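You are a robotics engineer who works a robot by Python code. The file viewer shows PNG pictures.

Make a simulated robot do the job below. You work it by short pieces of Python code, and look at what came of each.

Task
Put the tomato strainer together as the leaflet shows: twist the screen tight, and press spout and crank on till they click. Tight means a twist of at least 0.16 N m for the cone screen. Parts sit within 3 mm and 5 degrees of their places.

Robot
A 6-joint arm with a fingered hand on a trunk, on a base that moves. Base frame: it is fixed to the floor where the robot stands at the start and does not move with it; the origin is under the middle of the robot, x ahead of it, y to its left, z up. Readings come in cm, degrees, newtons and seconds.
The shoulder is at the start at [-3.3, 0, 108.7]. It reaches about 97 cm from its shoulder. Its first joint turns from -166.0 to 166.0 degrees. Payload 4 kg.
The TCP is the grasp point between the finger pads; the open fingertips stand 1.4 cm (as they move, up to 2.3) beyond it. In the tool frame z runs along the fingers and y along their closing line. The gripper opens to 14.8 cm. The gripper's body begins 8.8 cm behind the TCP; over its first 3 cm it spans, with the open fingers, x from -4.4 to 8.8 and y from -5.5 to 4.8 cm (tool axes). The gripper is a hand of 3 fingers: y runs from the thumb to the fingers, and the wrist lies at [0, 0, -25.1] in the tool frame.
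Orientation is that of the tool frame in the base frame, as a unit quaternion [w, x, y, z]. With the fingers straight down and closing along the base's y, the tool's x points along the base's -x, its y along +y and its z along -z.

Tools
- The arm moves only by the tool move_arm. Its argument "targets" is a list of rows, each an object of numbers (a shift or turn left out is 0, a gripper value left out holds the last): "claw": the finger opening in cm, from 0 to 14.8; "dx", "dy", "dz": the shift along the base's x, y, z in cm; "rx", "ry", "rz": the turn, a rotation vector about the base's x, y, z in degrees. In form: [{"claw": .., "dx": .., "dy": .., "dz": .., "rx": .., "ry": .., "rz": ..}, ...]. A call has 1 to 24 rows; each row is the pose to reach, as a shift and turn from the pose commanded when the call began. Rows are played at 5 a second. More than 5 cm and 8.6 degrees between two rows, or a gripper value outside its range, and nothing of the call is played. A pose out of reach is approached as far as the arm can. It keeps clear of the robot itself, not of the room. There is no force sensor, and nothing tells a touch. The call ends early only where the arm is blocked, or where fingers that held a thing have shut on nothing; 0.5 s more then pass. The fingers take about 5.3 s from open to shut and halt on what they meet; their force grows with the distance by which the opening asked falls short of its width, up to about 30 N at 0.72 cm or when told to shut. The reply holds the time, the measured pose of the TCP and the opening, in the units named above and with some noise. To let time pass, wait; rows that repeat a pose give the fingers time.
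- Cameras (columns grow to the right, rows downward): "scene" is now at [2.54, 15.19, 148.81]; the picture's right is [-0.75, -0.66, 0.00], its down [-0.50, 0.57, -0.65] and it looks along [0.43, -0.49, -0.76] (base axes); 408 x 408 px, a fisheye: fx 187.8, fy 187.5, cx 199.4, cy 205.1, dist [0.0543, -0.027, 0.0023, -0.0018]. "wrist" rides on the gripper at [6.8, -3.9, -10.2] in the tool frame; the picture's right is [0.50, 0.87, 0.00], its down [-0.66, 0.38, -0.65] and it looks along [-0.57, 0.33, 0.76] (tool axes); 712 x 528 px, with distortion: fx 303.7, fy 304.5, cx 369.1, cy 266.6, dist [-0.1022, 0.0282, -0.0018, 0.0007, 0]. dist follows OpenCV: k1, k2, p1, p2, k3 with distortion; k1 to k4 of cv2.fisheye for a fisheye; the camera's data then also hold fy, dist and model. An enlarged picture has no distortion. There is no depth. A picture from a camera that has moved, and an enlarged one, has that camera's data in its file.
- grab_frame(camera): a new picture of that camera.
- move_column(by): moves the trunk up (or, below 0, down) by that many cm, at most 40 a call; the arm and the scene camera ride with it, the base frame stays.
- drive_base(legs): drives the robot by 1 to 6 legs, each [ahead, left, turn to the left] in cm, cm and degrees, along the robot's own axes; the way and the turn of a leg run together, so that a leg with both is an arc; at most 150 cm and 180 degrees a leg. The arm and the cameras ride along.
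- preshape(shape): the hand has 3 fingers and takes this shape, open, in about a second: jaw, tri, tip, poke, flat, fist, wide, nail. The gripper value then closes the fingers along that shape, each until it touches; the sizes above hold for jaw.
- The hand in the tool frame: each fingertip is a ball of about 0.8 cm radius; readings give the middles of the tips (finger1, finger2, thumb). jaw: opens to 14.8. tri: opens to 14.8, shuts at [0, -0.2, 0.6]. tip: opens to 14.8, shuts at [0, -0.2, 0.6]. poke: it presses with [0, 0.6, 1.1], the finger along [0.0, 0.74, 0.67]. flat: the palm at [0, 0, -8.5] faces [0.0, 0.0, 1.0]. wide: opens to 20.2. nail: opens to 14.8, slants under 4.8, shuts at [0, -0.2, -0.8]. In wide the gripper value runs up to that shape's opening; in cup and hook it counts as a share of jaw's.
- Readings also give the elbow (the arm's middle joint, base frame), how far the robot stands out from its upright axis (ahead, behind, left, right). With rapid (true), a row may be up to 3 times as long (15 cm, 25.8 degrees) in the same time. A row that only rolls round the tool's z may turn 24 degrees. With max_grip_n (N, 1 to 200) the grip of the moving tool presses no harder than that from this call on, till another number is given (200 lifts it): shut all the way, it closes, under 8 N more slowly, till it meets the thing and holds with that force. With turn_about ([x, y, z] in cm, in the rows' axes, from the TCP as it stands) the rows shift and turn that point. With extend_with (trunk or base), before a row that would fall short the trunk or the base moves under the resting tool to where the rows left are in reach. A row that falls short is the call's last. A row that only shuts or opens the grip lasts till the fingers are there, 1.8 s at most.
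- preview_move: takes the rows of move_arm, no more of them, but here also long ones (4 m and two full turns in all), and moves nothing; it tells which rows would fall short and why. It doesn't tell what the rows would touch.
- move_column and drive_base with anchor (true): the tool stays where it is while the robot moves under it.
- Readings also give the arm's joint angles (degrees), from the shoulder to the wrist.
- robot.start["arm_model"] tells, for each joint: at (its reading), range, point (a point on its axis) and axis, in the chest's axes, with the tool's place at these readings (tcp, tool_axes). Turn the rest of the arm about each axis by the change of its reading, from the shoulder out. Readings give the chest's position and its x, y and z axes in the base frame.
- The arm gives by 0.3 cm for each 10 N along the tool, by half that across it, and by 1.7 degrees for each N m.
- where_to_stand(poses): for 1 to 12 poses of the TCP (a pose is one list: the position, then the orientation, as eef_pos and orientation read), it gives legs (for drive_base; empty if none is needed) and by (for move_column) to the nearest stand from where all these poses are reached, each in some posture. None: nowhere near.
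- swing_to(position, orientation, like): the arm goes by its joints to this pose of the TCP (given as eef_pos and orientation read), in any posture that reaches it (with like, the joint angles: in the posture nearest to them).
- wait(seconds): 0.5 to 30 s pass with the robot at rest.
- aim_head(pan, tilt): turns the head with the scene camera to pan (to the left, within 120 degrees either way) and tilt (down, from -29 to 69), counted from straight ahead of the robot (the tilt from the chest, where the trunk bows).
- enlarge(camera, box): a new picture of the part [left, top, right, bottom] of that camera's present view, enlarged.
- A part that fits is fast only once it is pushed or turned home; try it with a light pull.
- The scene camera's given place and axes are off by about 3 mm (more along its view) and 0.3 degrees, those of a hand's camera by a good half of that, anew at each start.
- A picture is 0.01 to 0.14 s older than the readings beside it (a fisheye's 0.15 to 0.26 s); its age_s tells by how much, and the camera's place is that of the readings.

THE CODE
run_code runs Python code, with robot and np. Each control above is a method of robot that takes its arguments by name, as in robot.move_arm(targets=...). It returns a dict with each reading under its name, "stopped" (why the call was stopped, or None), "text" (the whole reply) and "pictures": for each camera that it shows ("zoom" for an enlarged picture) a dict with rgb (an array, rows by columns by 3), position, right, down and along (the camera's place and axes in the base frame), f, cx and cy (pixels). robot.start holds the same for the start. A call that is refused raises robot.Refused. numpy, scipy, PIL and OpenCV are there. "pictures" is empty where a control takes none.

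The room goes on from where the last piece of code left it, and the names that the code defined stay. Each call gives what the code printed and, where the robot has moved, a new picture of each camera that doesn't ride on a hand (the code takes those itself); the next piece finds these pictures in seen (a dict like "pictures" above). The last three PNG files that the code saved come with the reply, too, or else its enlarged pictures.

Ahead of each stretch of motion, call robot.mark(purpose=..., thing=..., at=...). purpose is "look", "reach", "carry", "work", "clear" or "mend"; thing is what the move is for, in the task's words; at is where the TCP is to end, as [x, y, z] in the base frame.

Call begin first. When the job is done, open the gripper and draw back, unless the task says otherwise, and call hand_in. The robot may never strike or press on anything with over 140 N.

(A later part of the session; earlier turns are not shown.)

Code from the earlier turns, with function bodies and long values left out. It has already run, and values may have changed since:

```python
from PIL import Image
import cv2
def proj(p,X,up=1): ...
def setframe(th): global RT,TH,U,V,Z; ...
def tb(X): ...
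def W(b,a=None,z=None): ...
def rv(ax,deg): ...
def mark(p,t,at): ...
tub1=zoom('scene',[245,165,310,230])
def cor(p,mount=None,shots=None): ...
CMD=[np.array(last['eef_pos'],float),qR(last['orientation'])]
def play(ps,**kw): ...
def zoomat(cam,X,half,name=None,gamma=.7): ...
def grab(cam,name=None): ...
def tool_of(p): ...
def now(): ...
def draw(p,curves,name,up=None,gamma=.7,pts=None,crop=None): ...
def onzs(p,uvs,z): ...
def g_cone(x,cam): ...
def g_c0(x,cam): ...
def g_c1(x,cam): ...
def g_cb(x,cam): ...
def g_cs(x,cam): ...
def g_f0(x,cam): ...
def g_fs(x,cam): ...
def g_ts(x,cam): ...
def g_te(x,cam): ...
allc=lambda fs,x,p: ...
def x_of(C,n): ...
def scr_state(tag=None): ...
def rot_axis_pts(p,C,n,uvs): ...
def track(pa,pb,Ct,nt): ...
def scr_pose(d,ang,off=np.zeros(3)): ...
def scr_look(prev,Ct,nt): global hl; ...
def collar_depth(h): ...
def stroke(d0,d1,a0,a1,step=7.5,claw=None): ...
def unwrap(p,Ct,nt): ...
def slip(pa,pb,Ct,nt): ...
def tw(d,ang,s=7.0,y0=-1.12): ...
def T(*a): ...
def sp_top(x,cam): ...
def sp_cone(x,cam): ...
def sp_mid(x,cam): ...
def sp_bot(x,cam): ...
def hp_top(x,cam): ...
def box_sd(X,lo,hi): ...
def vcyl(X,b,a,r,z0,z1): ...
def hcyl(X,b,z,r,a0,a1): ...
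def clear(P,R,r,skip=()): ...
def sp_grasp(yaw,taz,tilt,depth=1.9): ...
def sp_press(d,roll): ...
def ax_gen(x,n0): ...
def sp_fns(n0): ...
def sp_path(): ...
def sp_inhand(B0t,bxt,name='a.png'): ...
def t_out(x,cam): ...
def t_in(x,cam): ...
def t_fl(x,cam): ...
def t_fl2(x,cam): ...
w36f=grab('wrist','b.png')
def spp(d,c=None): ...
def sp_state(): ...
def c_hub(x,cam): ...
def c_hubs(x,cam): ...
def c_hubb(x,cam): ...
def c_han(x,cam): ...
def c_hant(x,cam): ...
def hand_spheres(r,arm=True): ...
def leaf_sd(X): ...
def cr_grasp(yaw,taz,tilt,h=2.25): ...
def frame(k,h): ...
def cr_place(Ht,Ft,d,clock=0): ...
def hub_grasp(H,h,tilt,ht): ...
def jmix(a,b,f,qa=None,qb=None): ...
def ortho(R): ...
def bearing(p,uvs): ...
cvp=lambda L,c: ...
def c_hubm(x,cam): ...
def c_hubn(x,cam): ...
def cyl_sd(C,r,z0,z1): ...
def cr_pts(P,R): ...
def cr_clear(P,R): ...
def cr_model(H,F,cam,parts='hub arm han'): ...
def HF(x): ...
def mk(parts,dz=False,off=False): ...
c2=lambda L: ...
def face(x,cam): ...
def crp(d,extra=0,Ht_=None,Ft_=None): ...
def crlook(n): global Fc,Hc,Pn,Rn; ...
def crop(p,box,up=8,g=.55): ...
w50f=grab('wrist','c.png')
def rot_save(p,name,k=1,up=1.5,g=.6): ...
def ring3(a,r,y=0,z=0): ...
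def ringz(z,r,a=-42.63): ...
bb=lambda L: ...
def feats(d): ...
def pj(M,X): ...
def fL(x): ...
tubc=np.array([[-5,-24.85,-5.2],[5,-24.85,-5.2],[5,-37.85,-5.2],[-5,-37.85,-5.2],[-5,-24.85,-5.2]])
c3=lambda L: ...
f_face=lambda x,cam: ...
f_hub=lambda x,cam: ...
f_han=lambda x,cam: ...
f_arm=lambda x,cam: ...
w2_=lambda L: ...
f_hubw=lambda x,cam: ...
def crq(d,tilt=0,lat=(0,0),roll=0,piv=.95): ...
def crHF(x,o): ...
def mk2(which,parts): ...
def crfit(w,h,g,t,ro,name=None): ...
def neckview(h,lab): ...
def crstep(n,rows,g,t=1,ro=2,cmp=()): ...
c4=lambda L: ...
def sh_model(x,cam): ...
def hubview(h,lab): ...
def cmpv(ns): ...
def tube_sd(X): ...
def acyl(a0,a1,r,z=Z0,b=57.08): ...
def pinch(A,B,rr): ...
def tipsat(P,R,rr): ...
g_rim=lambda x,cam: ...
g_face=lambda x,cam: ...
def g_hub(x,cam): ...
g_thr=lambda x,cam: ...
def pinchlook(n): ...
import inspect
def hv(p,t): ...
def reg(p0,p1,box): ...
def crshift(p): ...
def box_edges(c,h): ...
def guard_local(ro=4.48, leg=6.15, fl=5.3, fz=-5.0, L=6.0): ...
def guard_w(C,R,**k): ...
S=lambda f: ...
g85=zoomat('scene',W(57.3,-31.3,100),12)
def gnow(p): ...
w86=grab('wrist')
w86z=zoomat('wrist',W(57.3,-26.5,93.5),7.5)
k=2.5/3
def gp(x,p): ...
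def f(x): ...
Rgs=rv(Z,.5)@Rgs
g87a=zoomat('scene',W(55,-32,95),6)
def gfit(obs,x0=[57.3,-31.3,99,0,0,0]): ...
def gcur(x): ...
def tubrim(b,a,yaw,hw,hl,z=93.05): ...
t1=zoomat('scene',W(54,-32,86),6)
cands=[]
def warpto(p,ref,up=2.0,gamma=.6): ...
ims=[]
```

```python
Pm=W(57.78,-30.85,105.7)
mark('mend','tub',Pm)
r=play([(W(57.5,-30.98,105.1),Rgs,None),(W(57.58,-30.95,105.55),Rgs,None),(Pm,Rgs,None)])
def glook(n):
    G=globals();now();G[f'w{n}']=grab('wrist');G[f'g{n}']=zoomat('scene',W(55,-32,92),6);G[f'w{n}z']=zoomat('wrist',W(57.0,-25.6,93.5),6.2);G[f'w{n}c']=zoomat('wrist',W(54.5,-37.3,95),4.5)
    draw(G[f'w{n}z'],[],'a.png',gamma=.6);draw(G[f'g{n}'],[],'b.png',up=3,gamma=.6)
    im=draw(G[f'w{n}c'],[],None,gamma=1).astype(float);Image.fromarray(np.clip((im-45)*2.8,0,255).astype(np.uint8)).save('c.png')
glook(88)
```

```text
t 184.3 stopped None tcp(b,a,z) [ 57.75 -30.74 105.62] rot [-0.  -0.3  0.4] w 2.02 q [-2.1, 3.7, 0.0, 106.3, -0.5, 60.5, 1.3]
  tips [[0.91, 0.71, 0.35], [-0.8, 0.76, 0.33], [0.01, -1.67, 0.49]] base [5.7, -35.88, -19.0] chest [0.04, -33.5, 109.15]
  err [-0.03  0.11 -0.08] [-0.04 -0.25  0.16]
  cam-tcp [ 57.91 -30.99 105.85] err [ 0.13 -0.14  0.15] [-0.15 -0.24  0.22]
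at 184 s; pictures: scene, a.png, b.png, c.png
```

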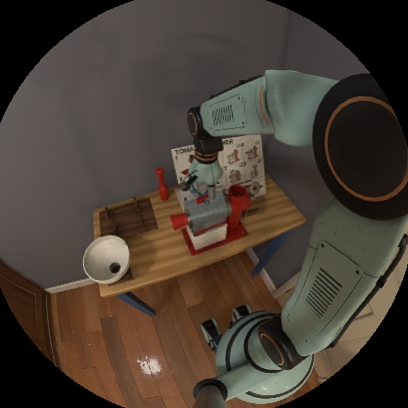

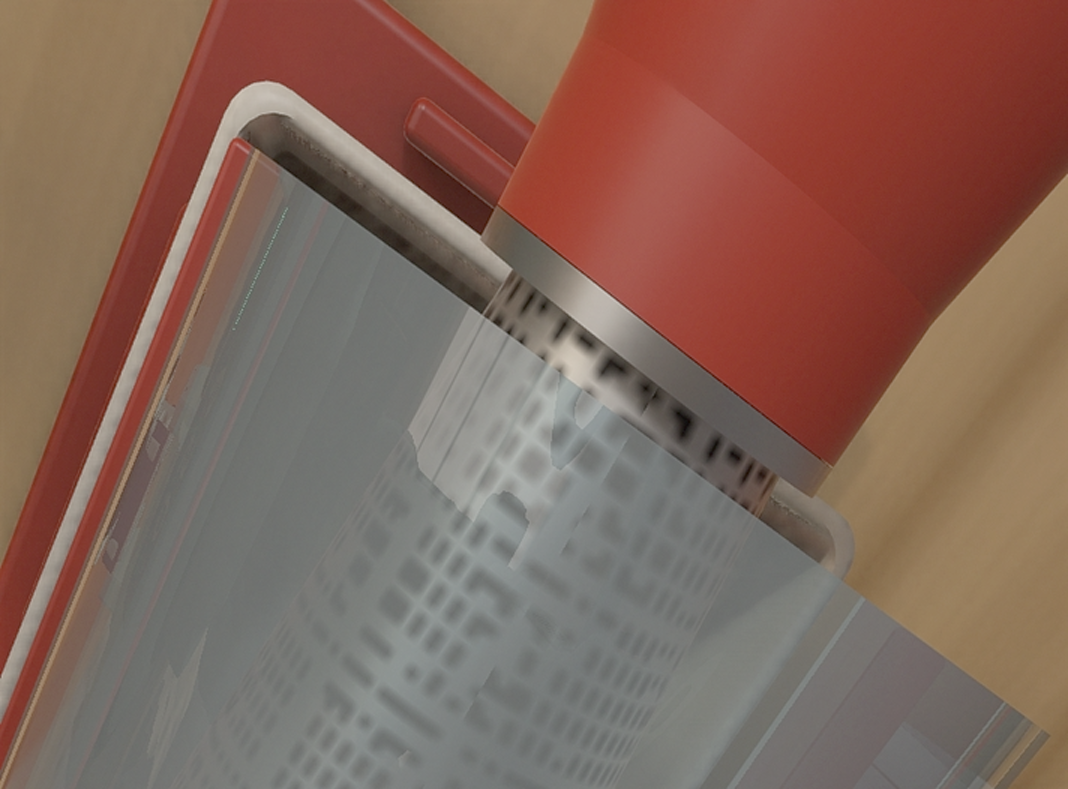

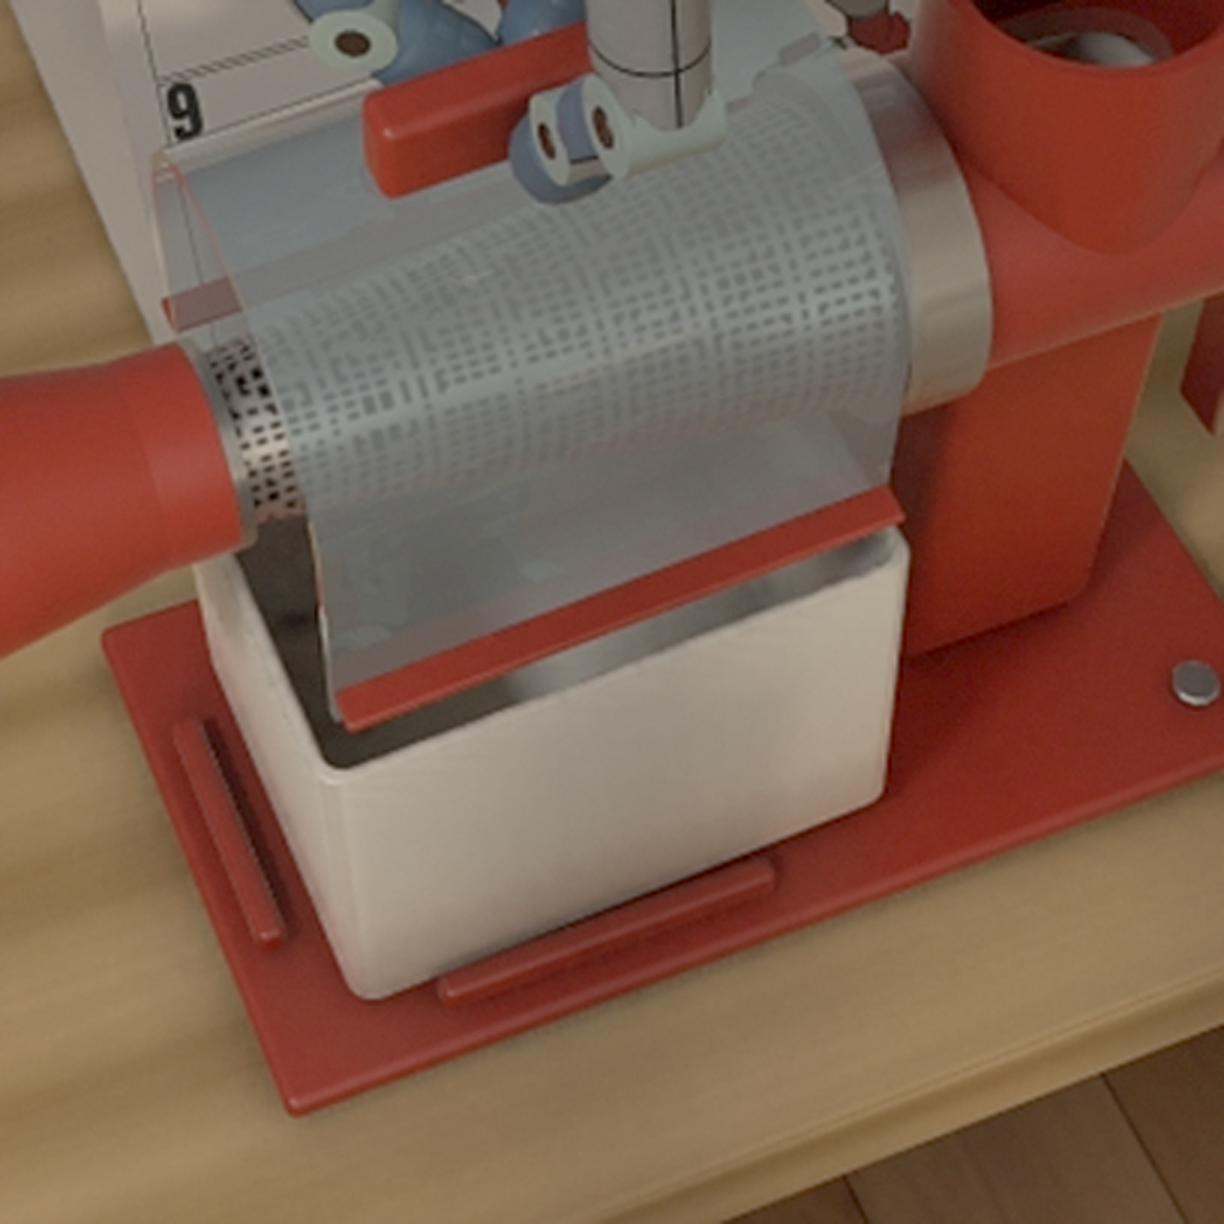

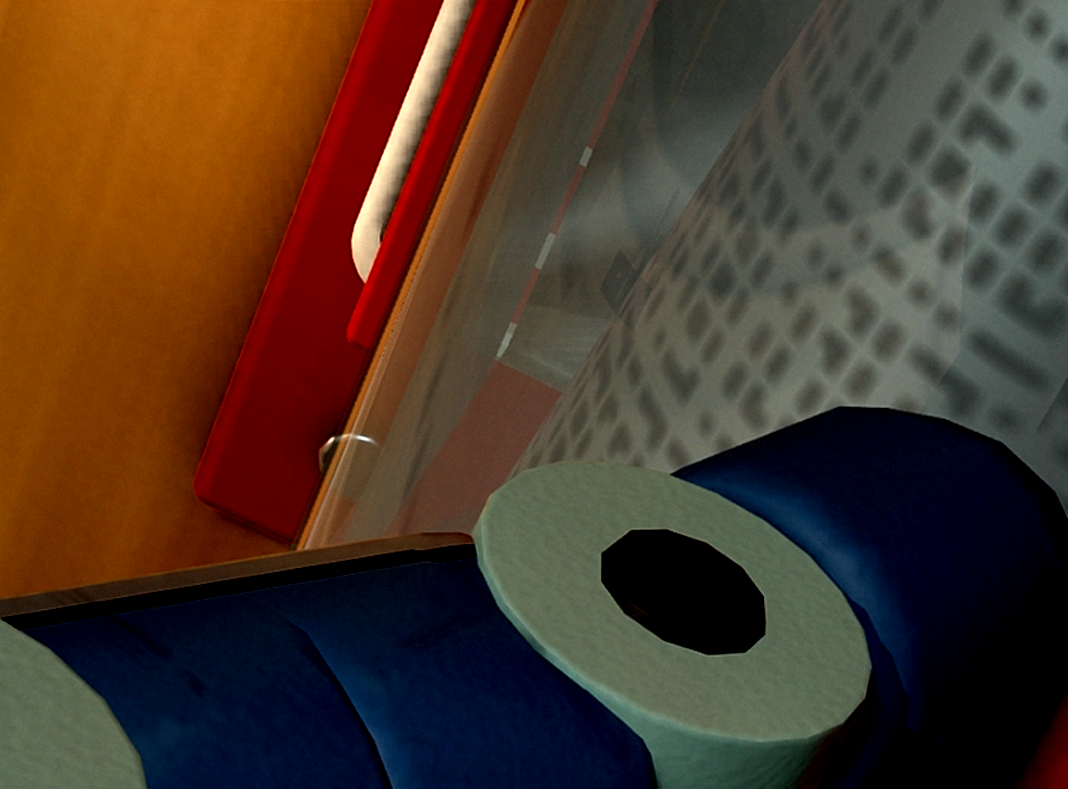

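```python
obs88=[(w88z,(236,139),(6,-5.35,-4.85),1),(w88c,(347,338),(-6,-5.35,-4.85),.7),
 (g88,(351*k,727*k),(6,-5.35,-4.85),1),(g88,(905*k,517*k),(-6,-5.35,-4.85),1),(g88,(335*k,695*k),(6,-4.55,-4.85),1),(g88,(888*k,486*k),(-6,-4.55,-4.85),1),(g88,(162*k,298*k),(6,5.35,-4.85),1),(g88,(388*k,128*k),(2.85,-.4,6.55),1)]
x88=gfit(obs88)
draw(g88,gcur(x88),'a.png',up=3);draw(w88,gcur(x88),'b.png',up=3,crop=(600,0,1600,1000));draw(w88z,gcur(x88),'c.png')
print('left in/out',onzs(w88z,[(300,125),(500,285),(290,92),(505,262)],93.1).tolist());print('front in/out',onzs(w88z,[(237,137),(218,128)],93.1).tolist(),onzs(w88c,[(385,225),(358,212)],93.7).tolist(),'back in/out',onzs(w88z,[(830,572),(848,575)],93.1).tolist())
print('right outer',onzs(w88c,[(500,360),(560,392)],93.7).tolist())
```

```text
[ 57.78 -31.26  99.84  -2.86  -3.72  -0.09] [-1.4  0.5 -0.1 -7.3 -1.1 -2.6 -0.2 -2.2 -0.3 -4.5 -1.1 -2.7  2.   3.1  0.3  1.8]
   (6, -4.48, -6.2) [ 53.73 -25.58  93.07]
   (-6, -4.48, -6.2) [ 53.69 -37.57  93.67]
   (6, 4.48, -6.2) [ 62.67 -25.58  93.65]
   (-6, 4.48, -6.2) [ 62.63 -37.57  94.25]
   (0, 0, 5.6) [ 57.41 -30.99 105.42]
left in/out [[53.32, -25.06, 93.1], [56.28, -25.14, 93.1], [53.08, -24.85, 93.1], [56.2, -24.91, 93.1]]
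front in/out [[52.71, -25.55, 93.1], [52.47, -25.59, 93.1]] [[52.64, -37.13, 93.7], [52.39, -37.13, 93.7]] back in/out [[62.21, -25.52, 93.1], [62.46, -25.41, 93.1]]
right outer [[53.99, -37.88, 93.7], [54.59, -37.92, 93.7]]
at 184 s; pictures: a.png, b.png, c.png
```

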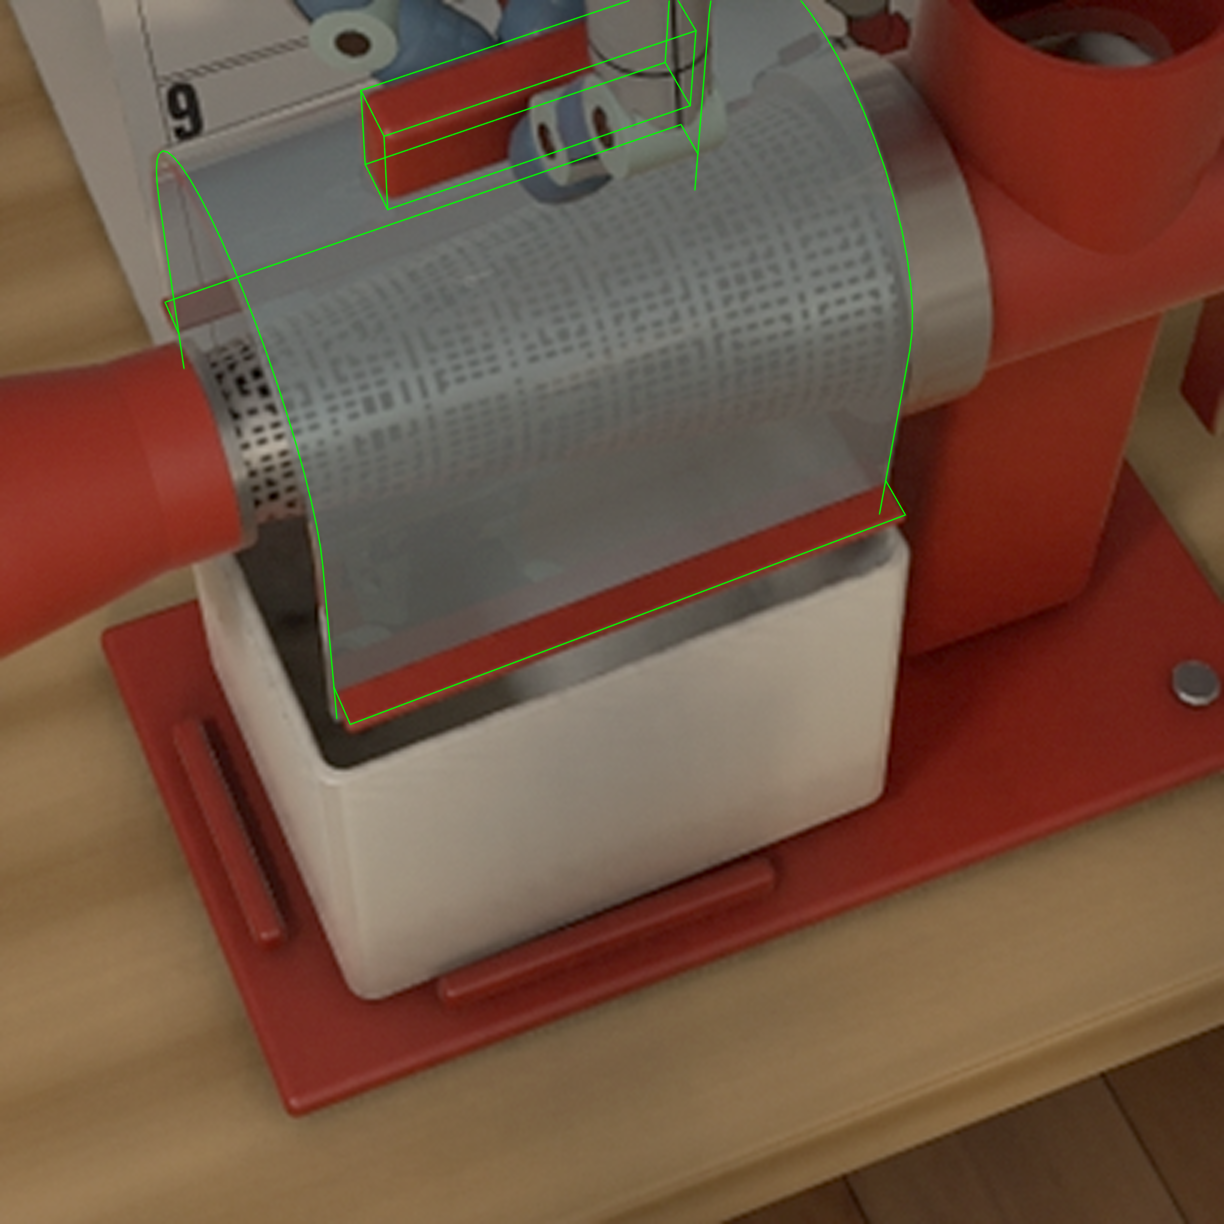

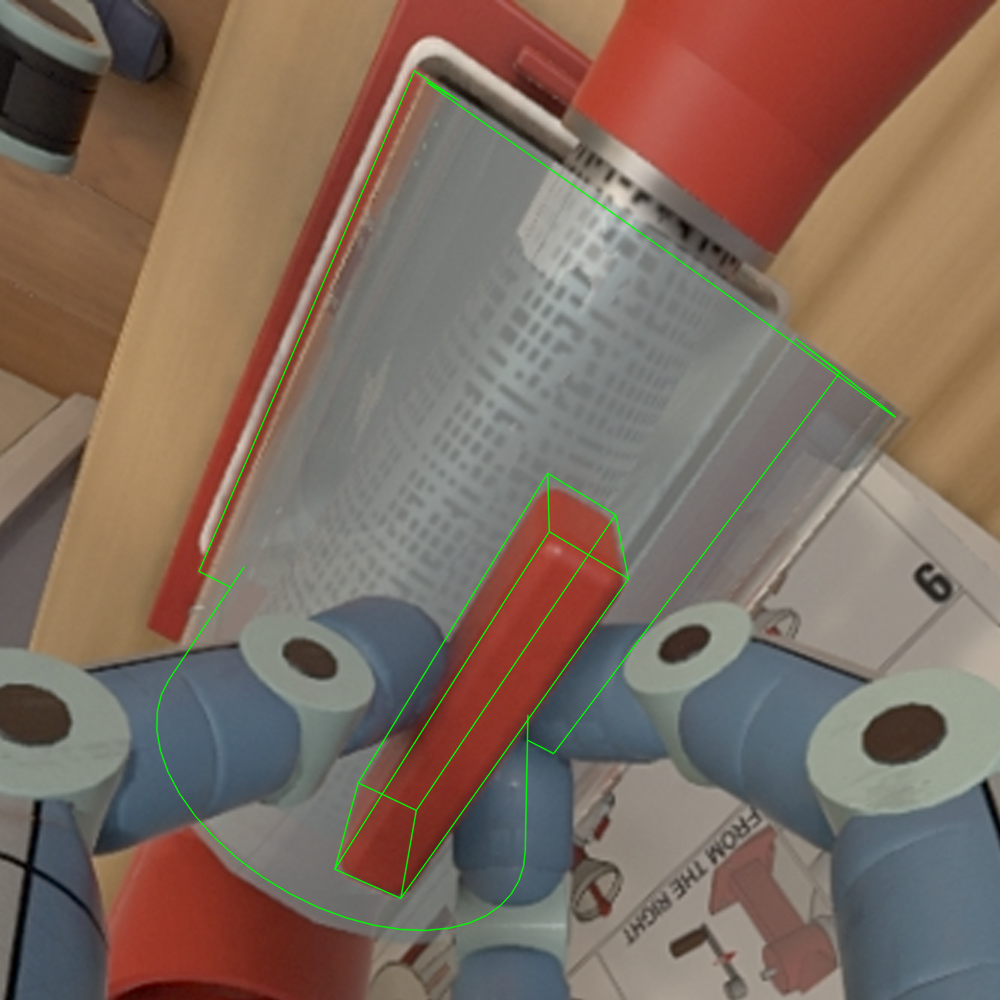

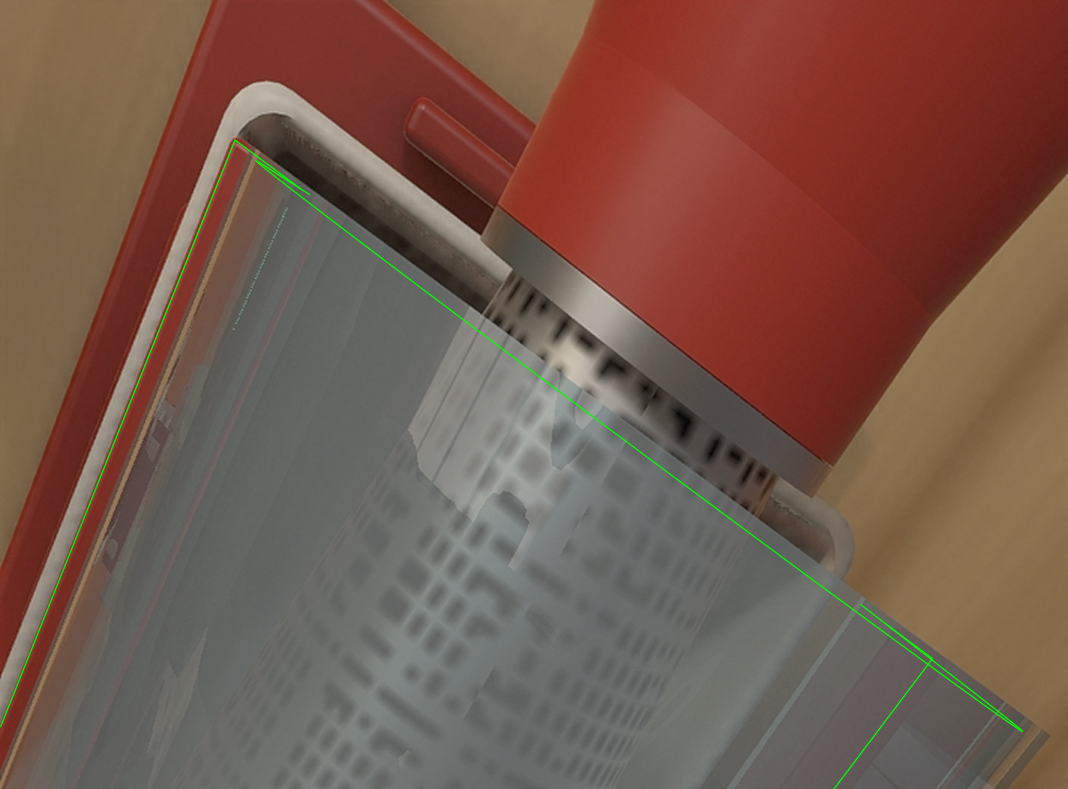

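```python
Pn88,_=tool_of(w88)
piv=gp(x88,(0,-4.54,-6.2))-Pn88   # front leg's lower edge, from the TCP
Pb,Rb=CMD[0].copy(),CMD[1].copy()
def gpose(db,da,dz,roll,pitch=0.):
    Q=rv(V,pitch)@rv(U,roll);return Pb+piv+db*V+da*U+dz*Z-Q@piv,Q@Rb,None
ps=[gpose(-.35,.15,0,.5),gpose(-.7,.22,-.05,1.0),gpose(-.83,.22,-.2,1.6),gpose(-.83,.22,-.45,2.4),gpose(-.78,.22,-.7,3.2)]
print([tb(p[0]).round(2).tolist() for p in ps])
mark('mend','tub',ps[-1][0]);r=play(ps);glook(89)
```

```text
[[57.54, -30.7, 105.66], [57.3, -30.63, 105.57], [57.3, -30.63, 105.38], [57.47, -30.63, 105.06], [57.69, -30.63, 104.74]]
t 185.7 stopped None tcp(b,a,z) [ 57.76 -30.56 104.82] rot [-0.2  3.1  0.5] w 2.03 q [-2.2, 6.3, 0.0, 104.2, -0.4, 63.4, 1.3]
  tips [[0.87, 0.72, 0.27], [-0.78, 0.66, 0.22], [0.01, -1.67, 0.49]] base [5.7, -35.88, -19.0] chest [0.05, -33.5, 109.16]
  err [0.07 0.07 0.08] [-0.18 -0.11  0.26]
  cam-tcp [ 57.89 -30.78 104.88] err [ 0.2  -0.15  0.14] [-0.13  0.13  0.22]
at 186 s; pictures: scene, a.png, b.png, c.png
```

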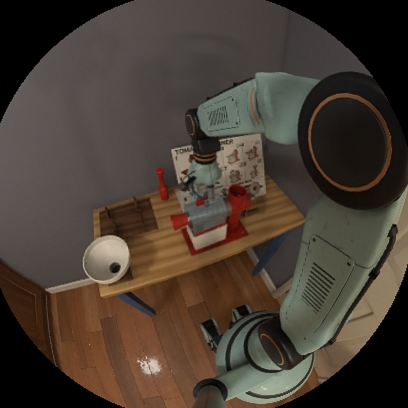

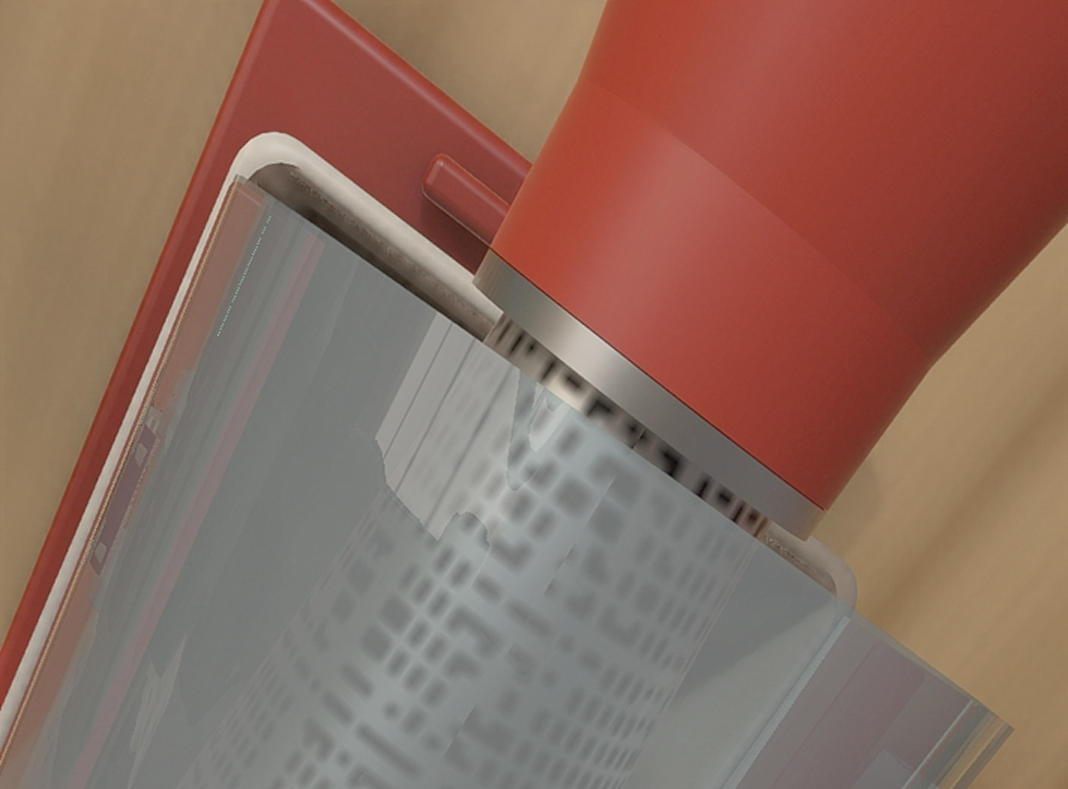

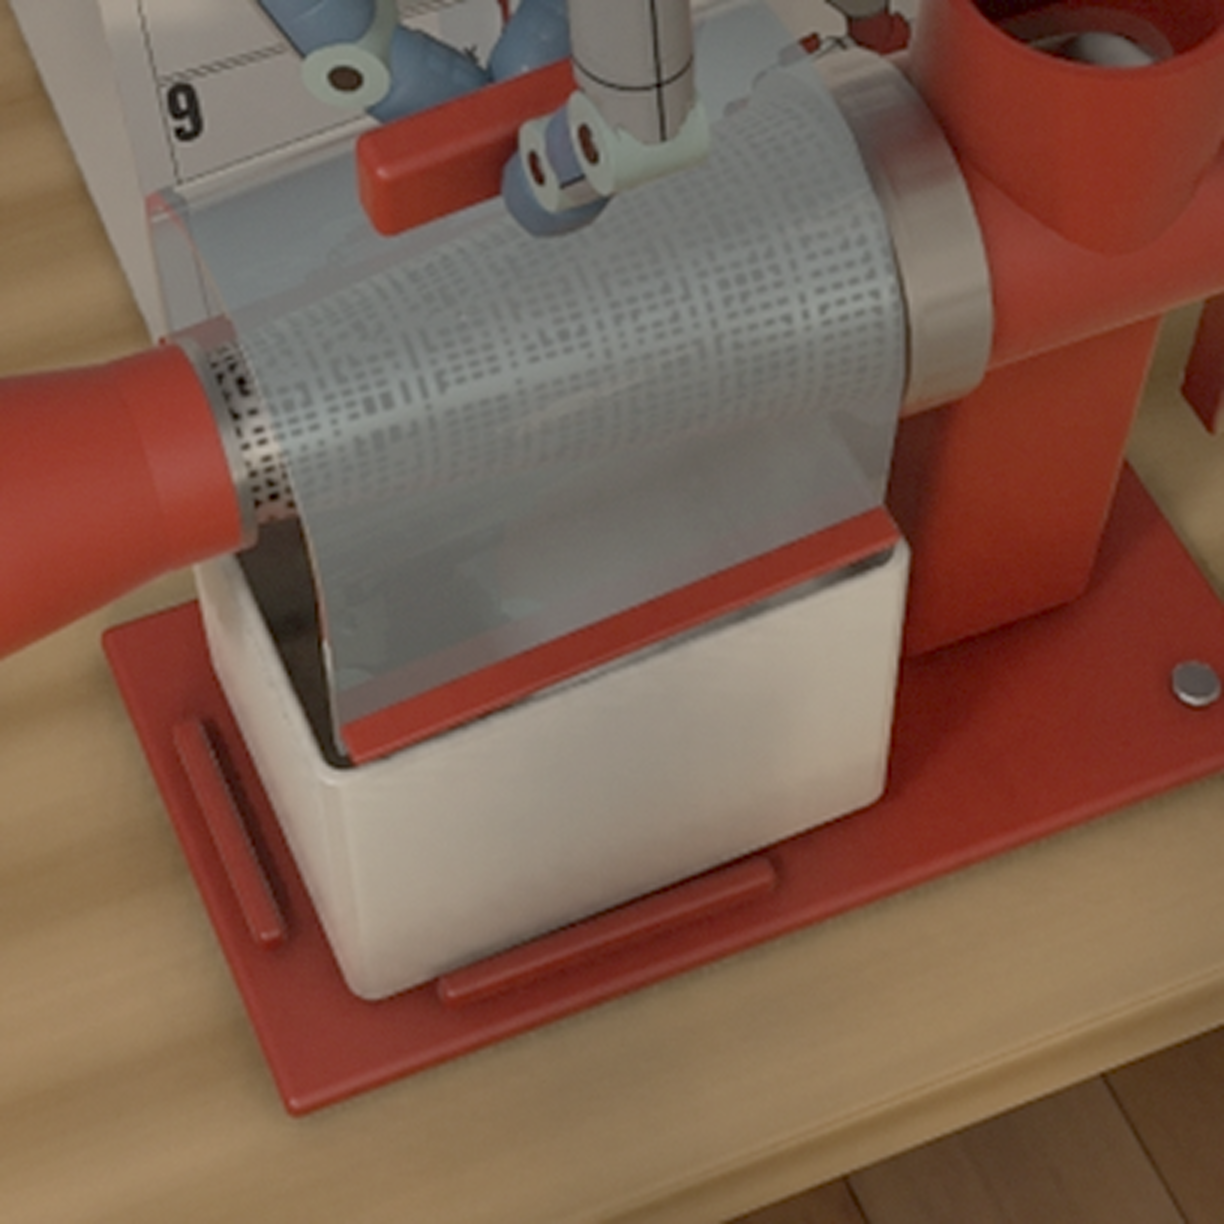

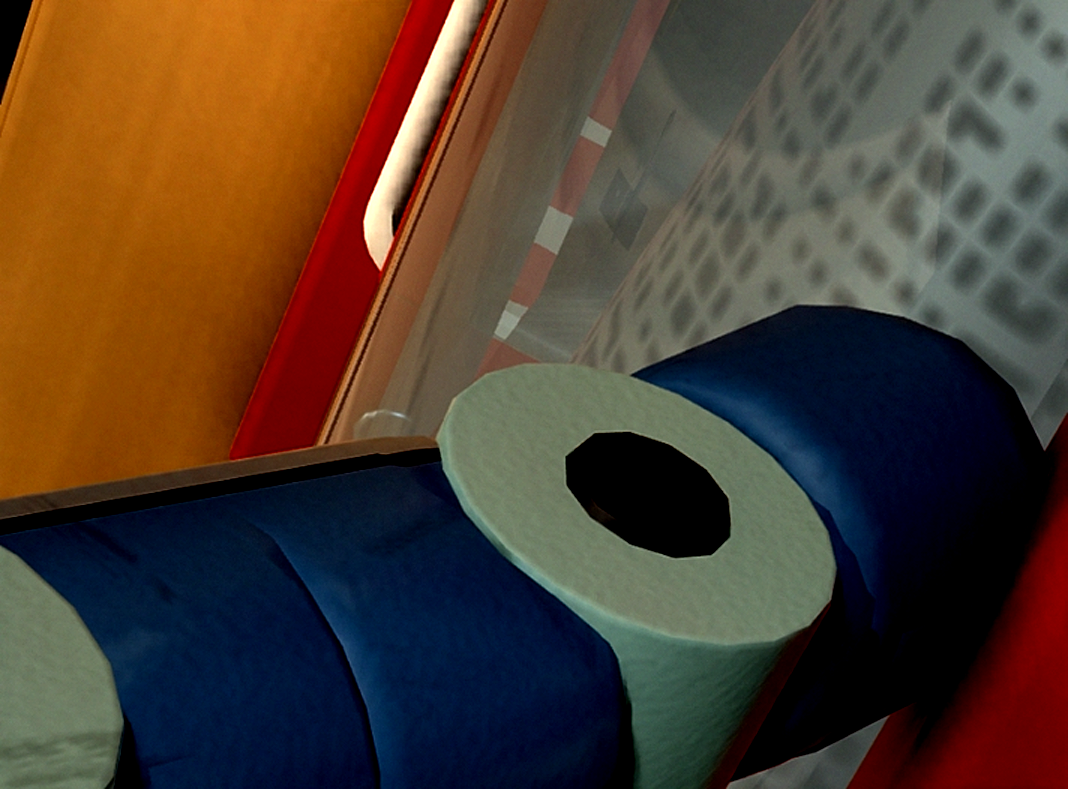

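```python
obs89=[(w89z,(234,180),(6,-5.35,-4.85),1),
 (g89,(357*k,761*k),(6,-5.35,-4.85),1),(g89,(898*k,542*k),(-6,-5.35,-4.85),1),(g89,(341*k,729*k),(6,-4.55,-4.85),1),(g89,(881*k,509*k),(-6,-4.55,-4.85),1),(g89,(160*k,341*k),(6,5.35,-4.85),1),(g89,(380*k,168*k),(2.85,-.4,6.55),1)]
x89=gfit(obs89,x88)
w89b=zoomat('wrist',W(61.8,-26.5,93.3),2.5)
im=draw(w89b,[],None,gamma=1).astype(float);Image.fromarray(np.clip((im-40)*3.2,0,255).astype(np.uint8)).save('a.png')
ims=[draw(p,[],None,up=3,crop=(700,0,1550,1000),gamma=.6) for p in (w86,w88,w89)]
Image.fromarray(np.hstack(ims)).resize((1912,750)).save('b.png');draw(w89,gcur(x89),'c.png',up=3,crop=(600,0,1600,1000))
```

```text
[ 57.74 -31.12  98.86  -3.11  -2.95   0.76] [-3.3  0.9 -4.3 -2.  -0.1 -0.6 -3.8 -3.4 -1.3  1.   1.1  1.8 -0.   1.9]
   (6, -4.48, -6.2) [ 53.51 -25.53  92.12]
   (-6, -4.48, -6.2) [ 53.66 -37.51  92.77]
   (6, 4.48, -6.2) [ 62.46 -25.4   92.58]
   (-6, 4.48, -6.2) [ 62.6  -37.38  93.23]
   (0, 0, 5.6) [ 57.45 -30.82 104.44]
at 186 s; pictures: a.png, b.png, c.png
```

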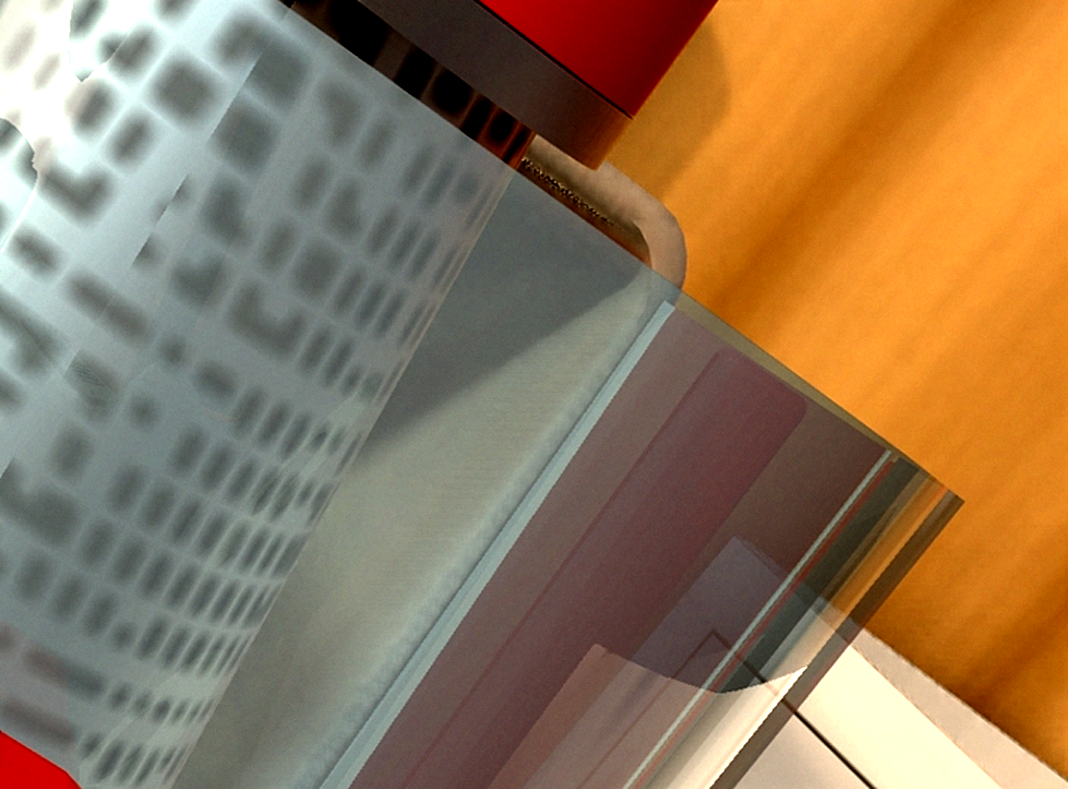

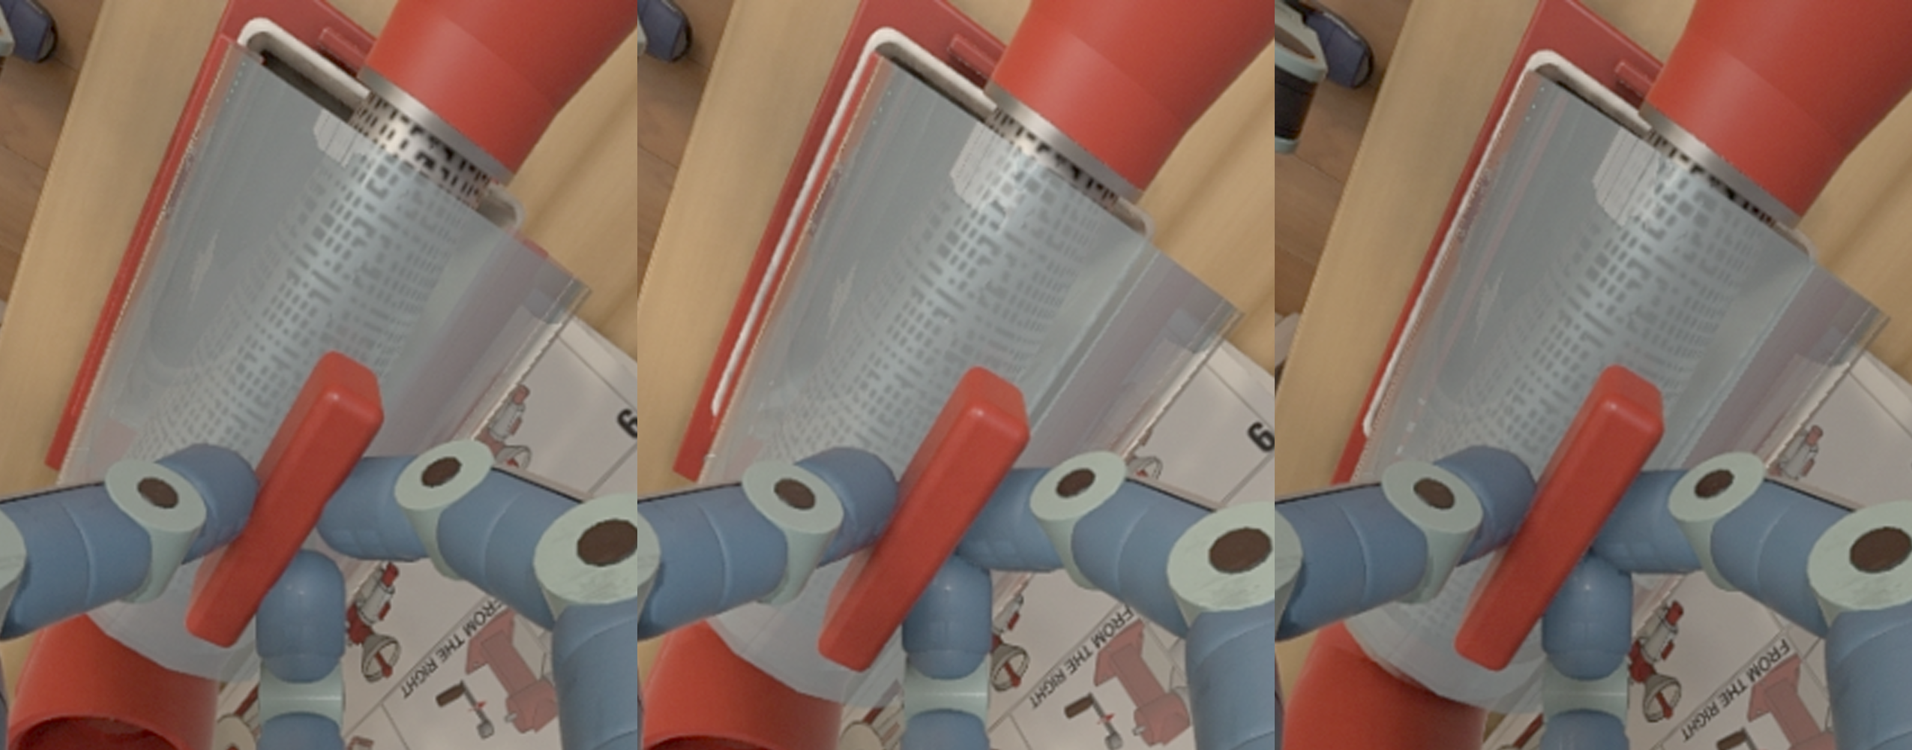

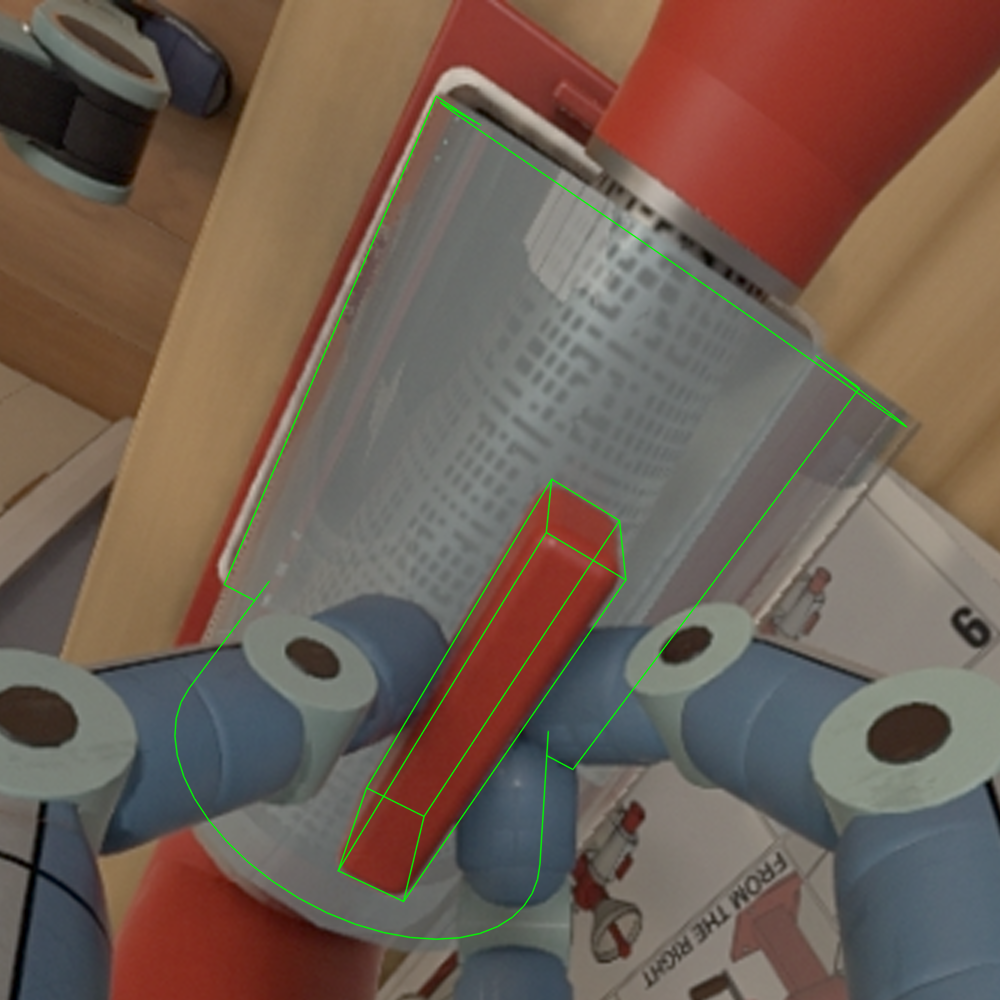

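```python
Pb,Rb=CMD[0].copy(),CMD[1].copy();piv=Rb@np.array([0,-.48,.35])
ps=[gpose(-.03,0,.35,1.5),gpose(-.08,0,.4,4),gpose(-.1,0,.3,6)]
mark('mend','splash guard',ps[-1][0]);r=play(ps);glook(90)
```

```text
t 186.7 stopped None tcp(b,a,z) [ 57.65 -30.68 105.07] rot [0.  9.  0.5] w 2.03 q [-2.0, 9.8, 0.0, 99.3, 0.0, 70.8, 1.0]
  tips [[0.87, 0.72, 0.27], [-0.78, 0.66, 0.22], [0.01, -1.67, 0.49]] base [5.7, -35.88, -19.0] chest [0.02, -33.49, 109.15]
  err [ 0.02 -0.05  0.08] [ 0.01 -0.16  0.27]
  cam-tcp [ 57.66 -30.81 105.13] err [ 0.04 -0.18  0.14] [-0.02 -0.16  0.35]
at 187 s; pictures: scene, a.png, b.png, c.png
```

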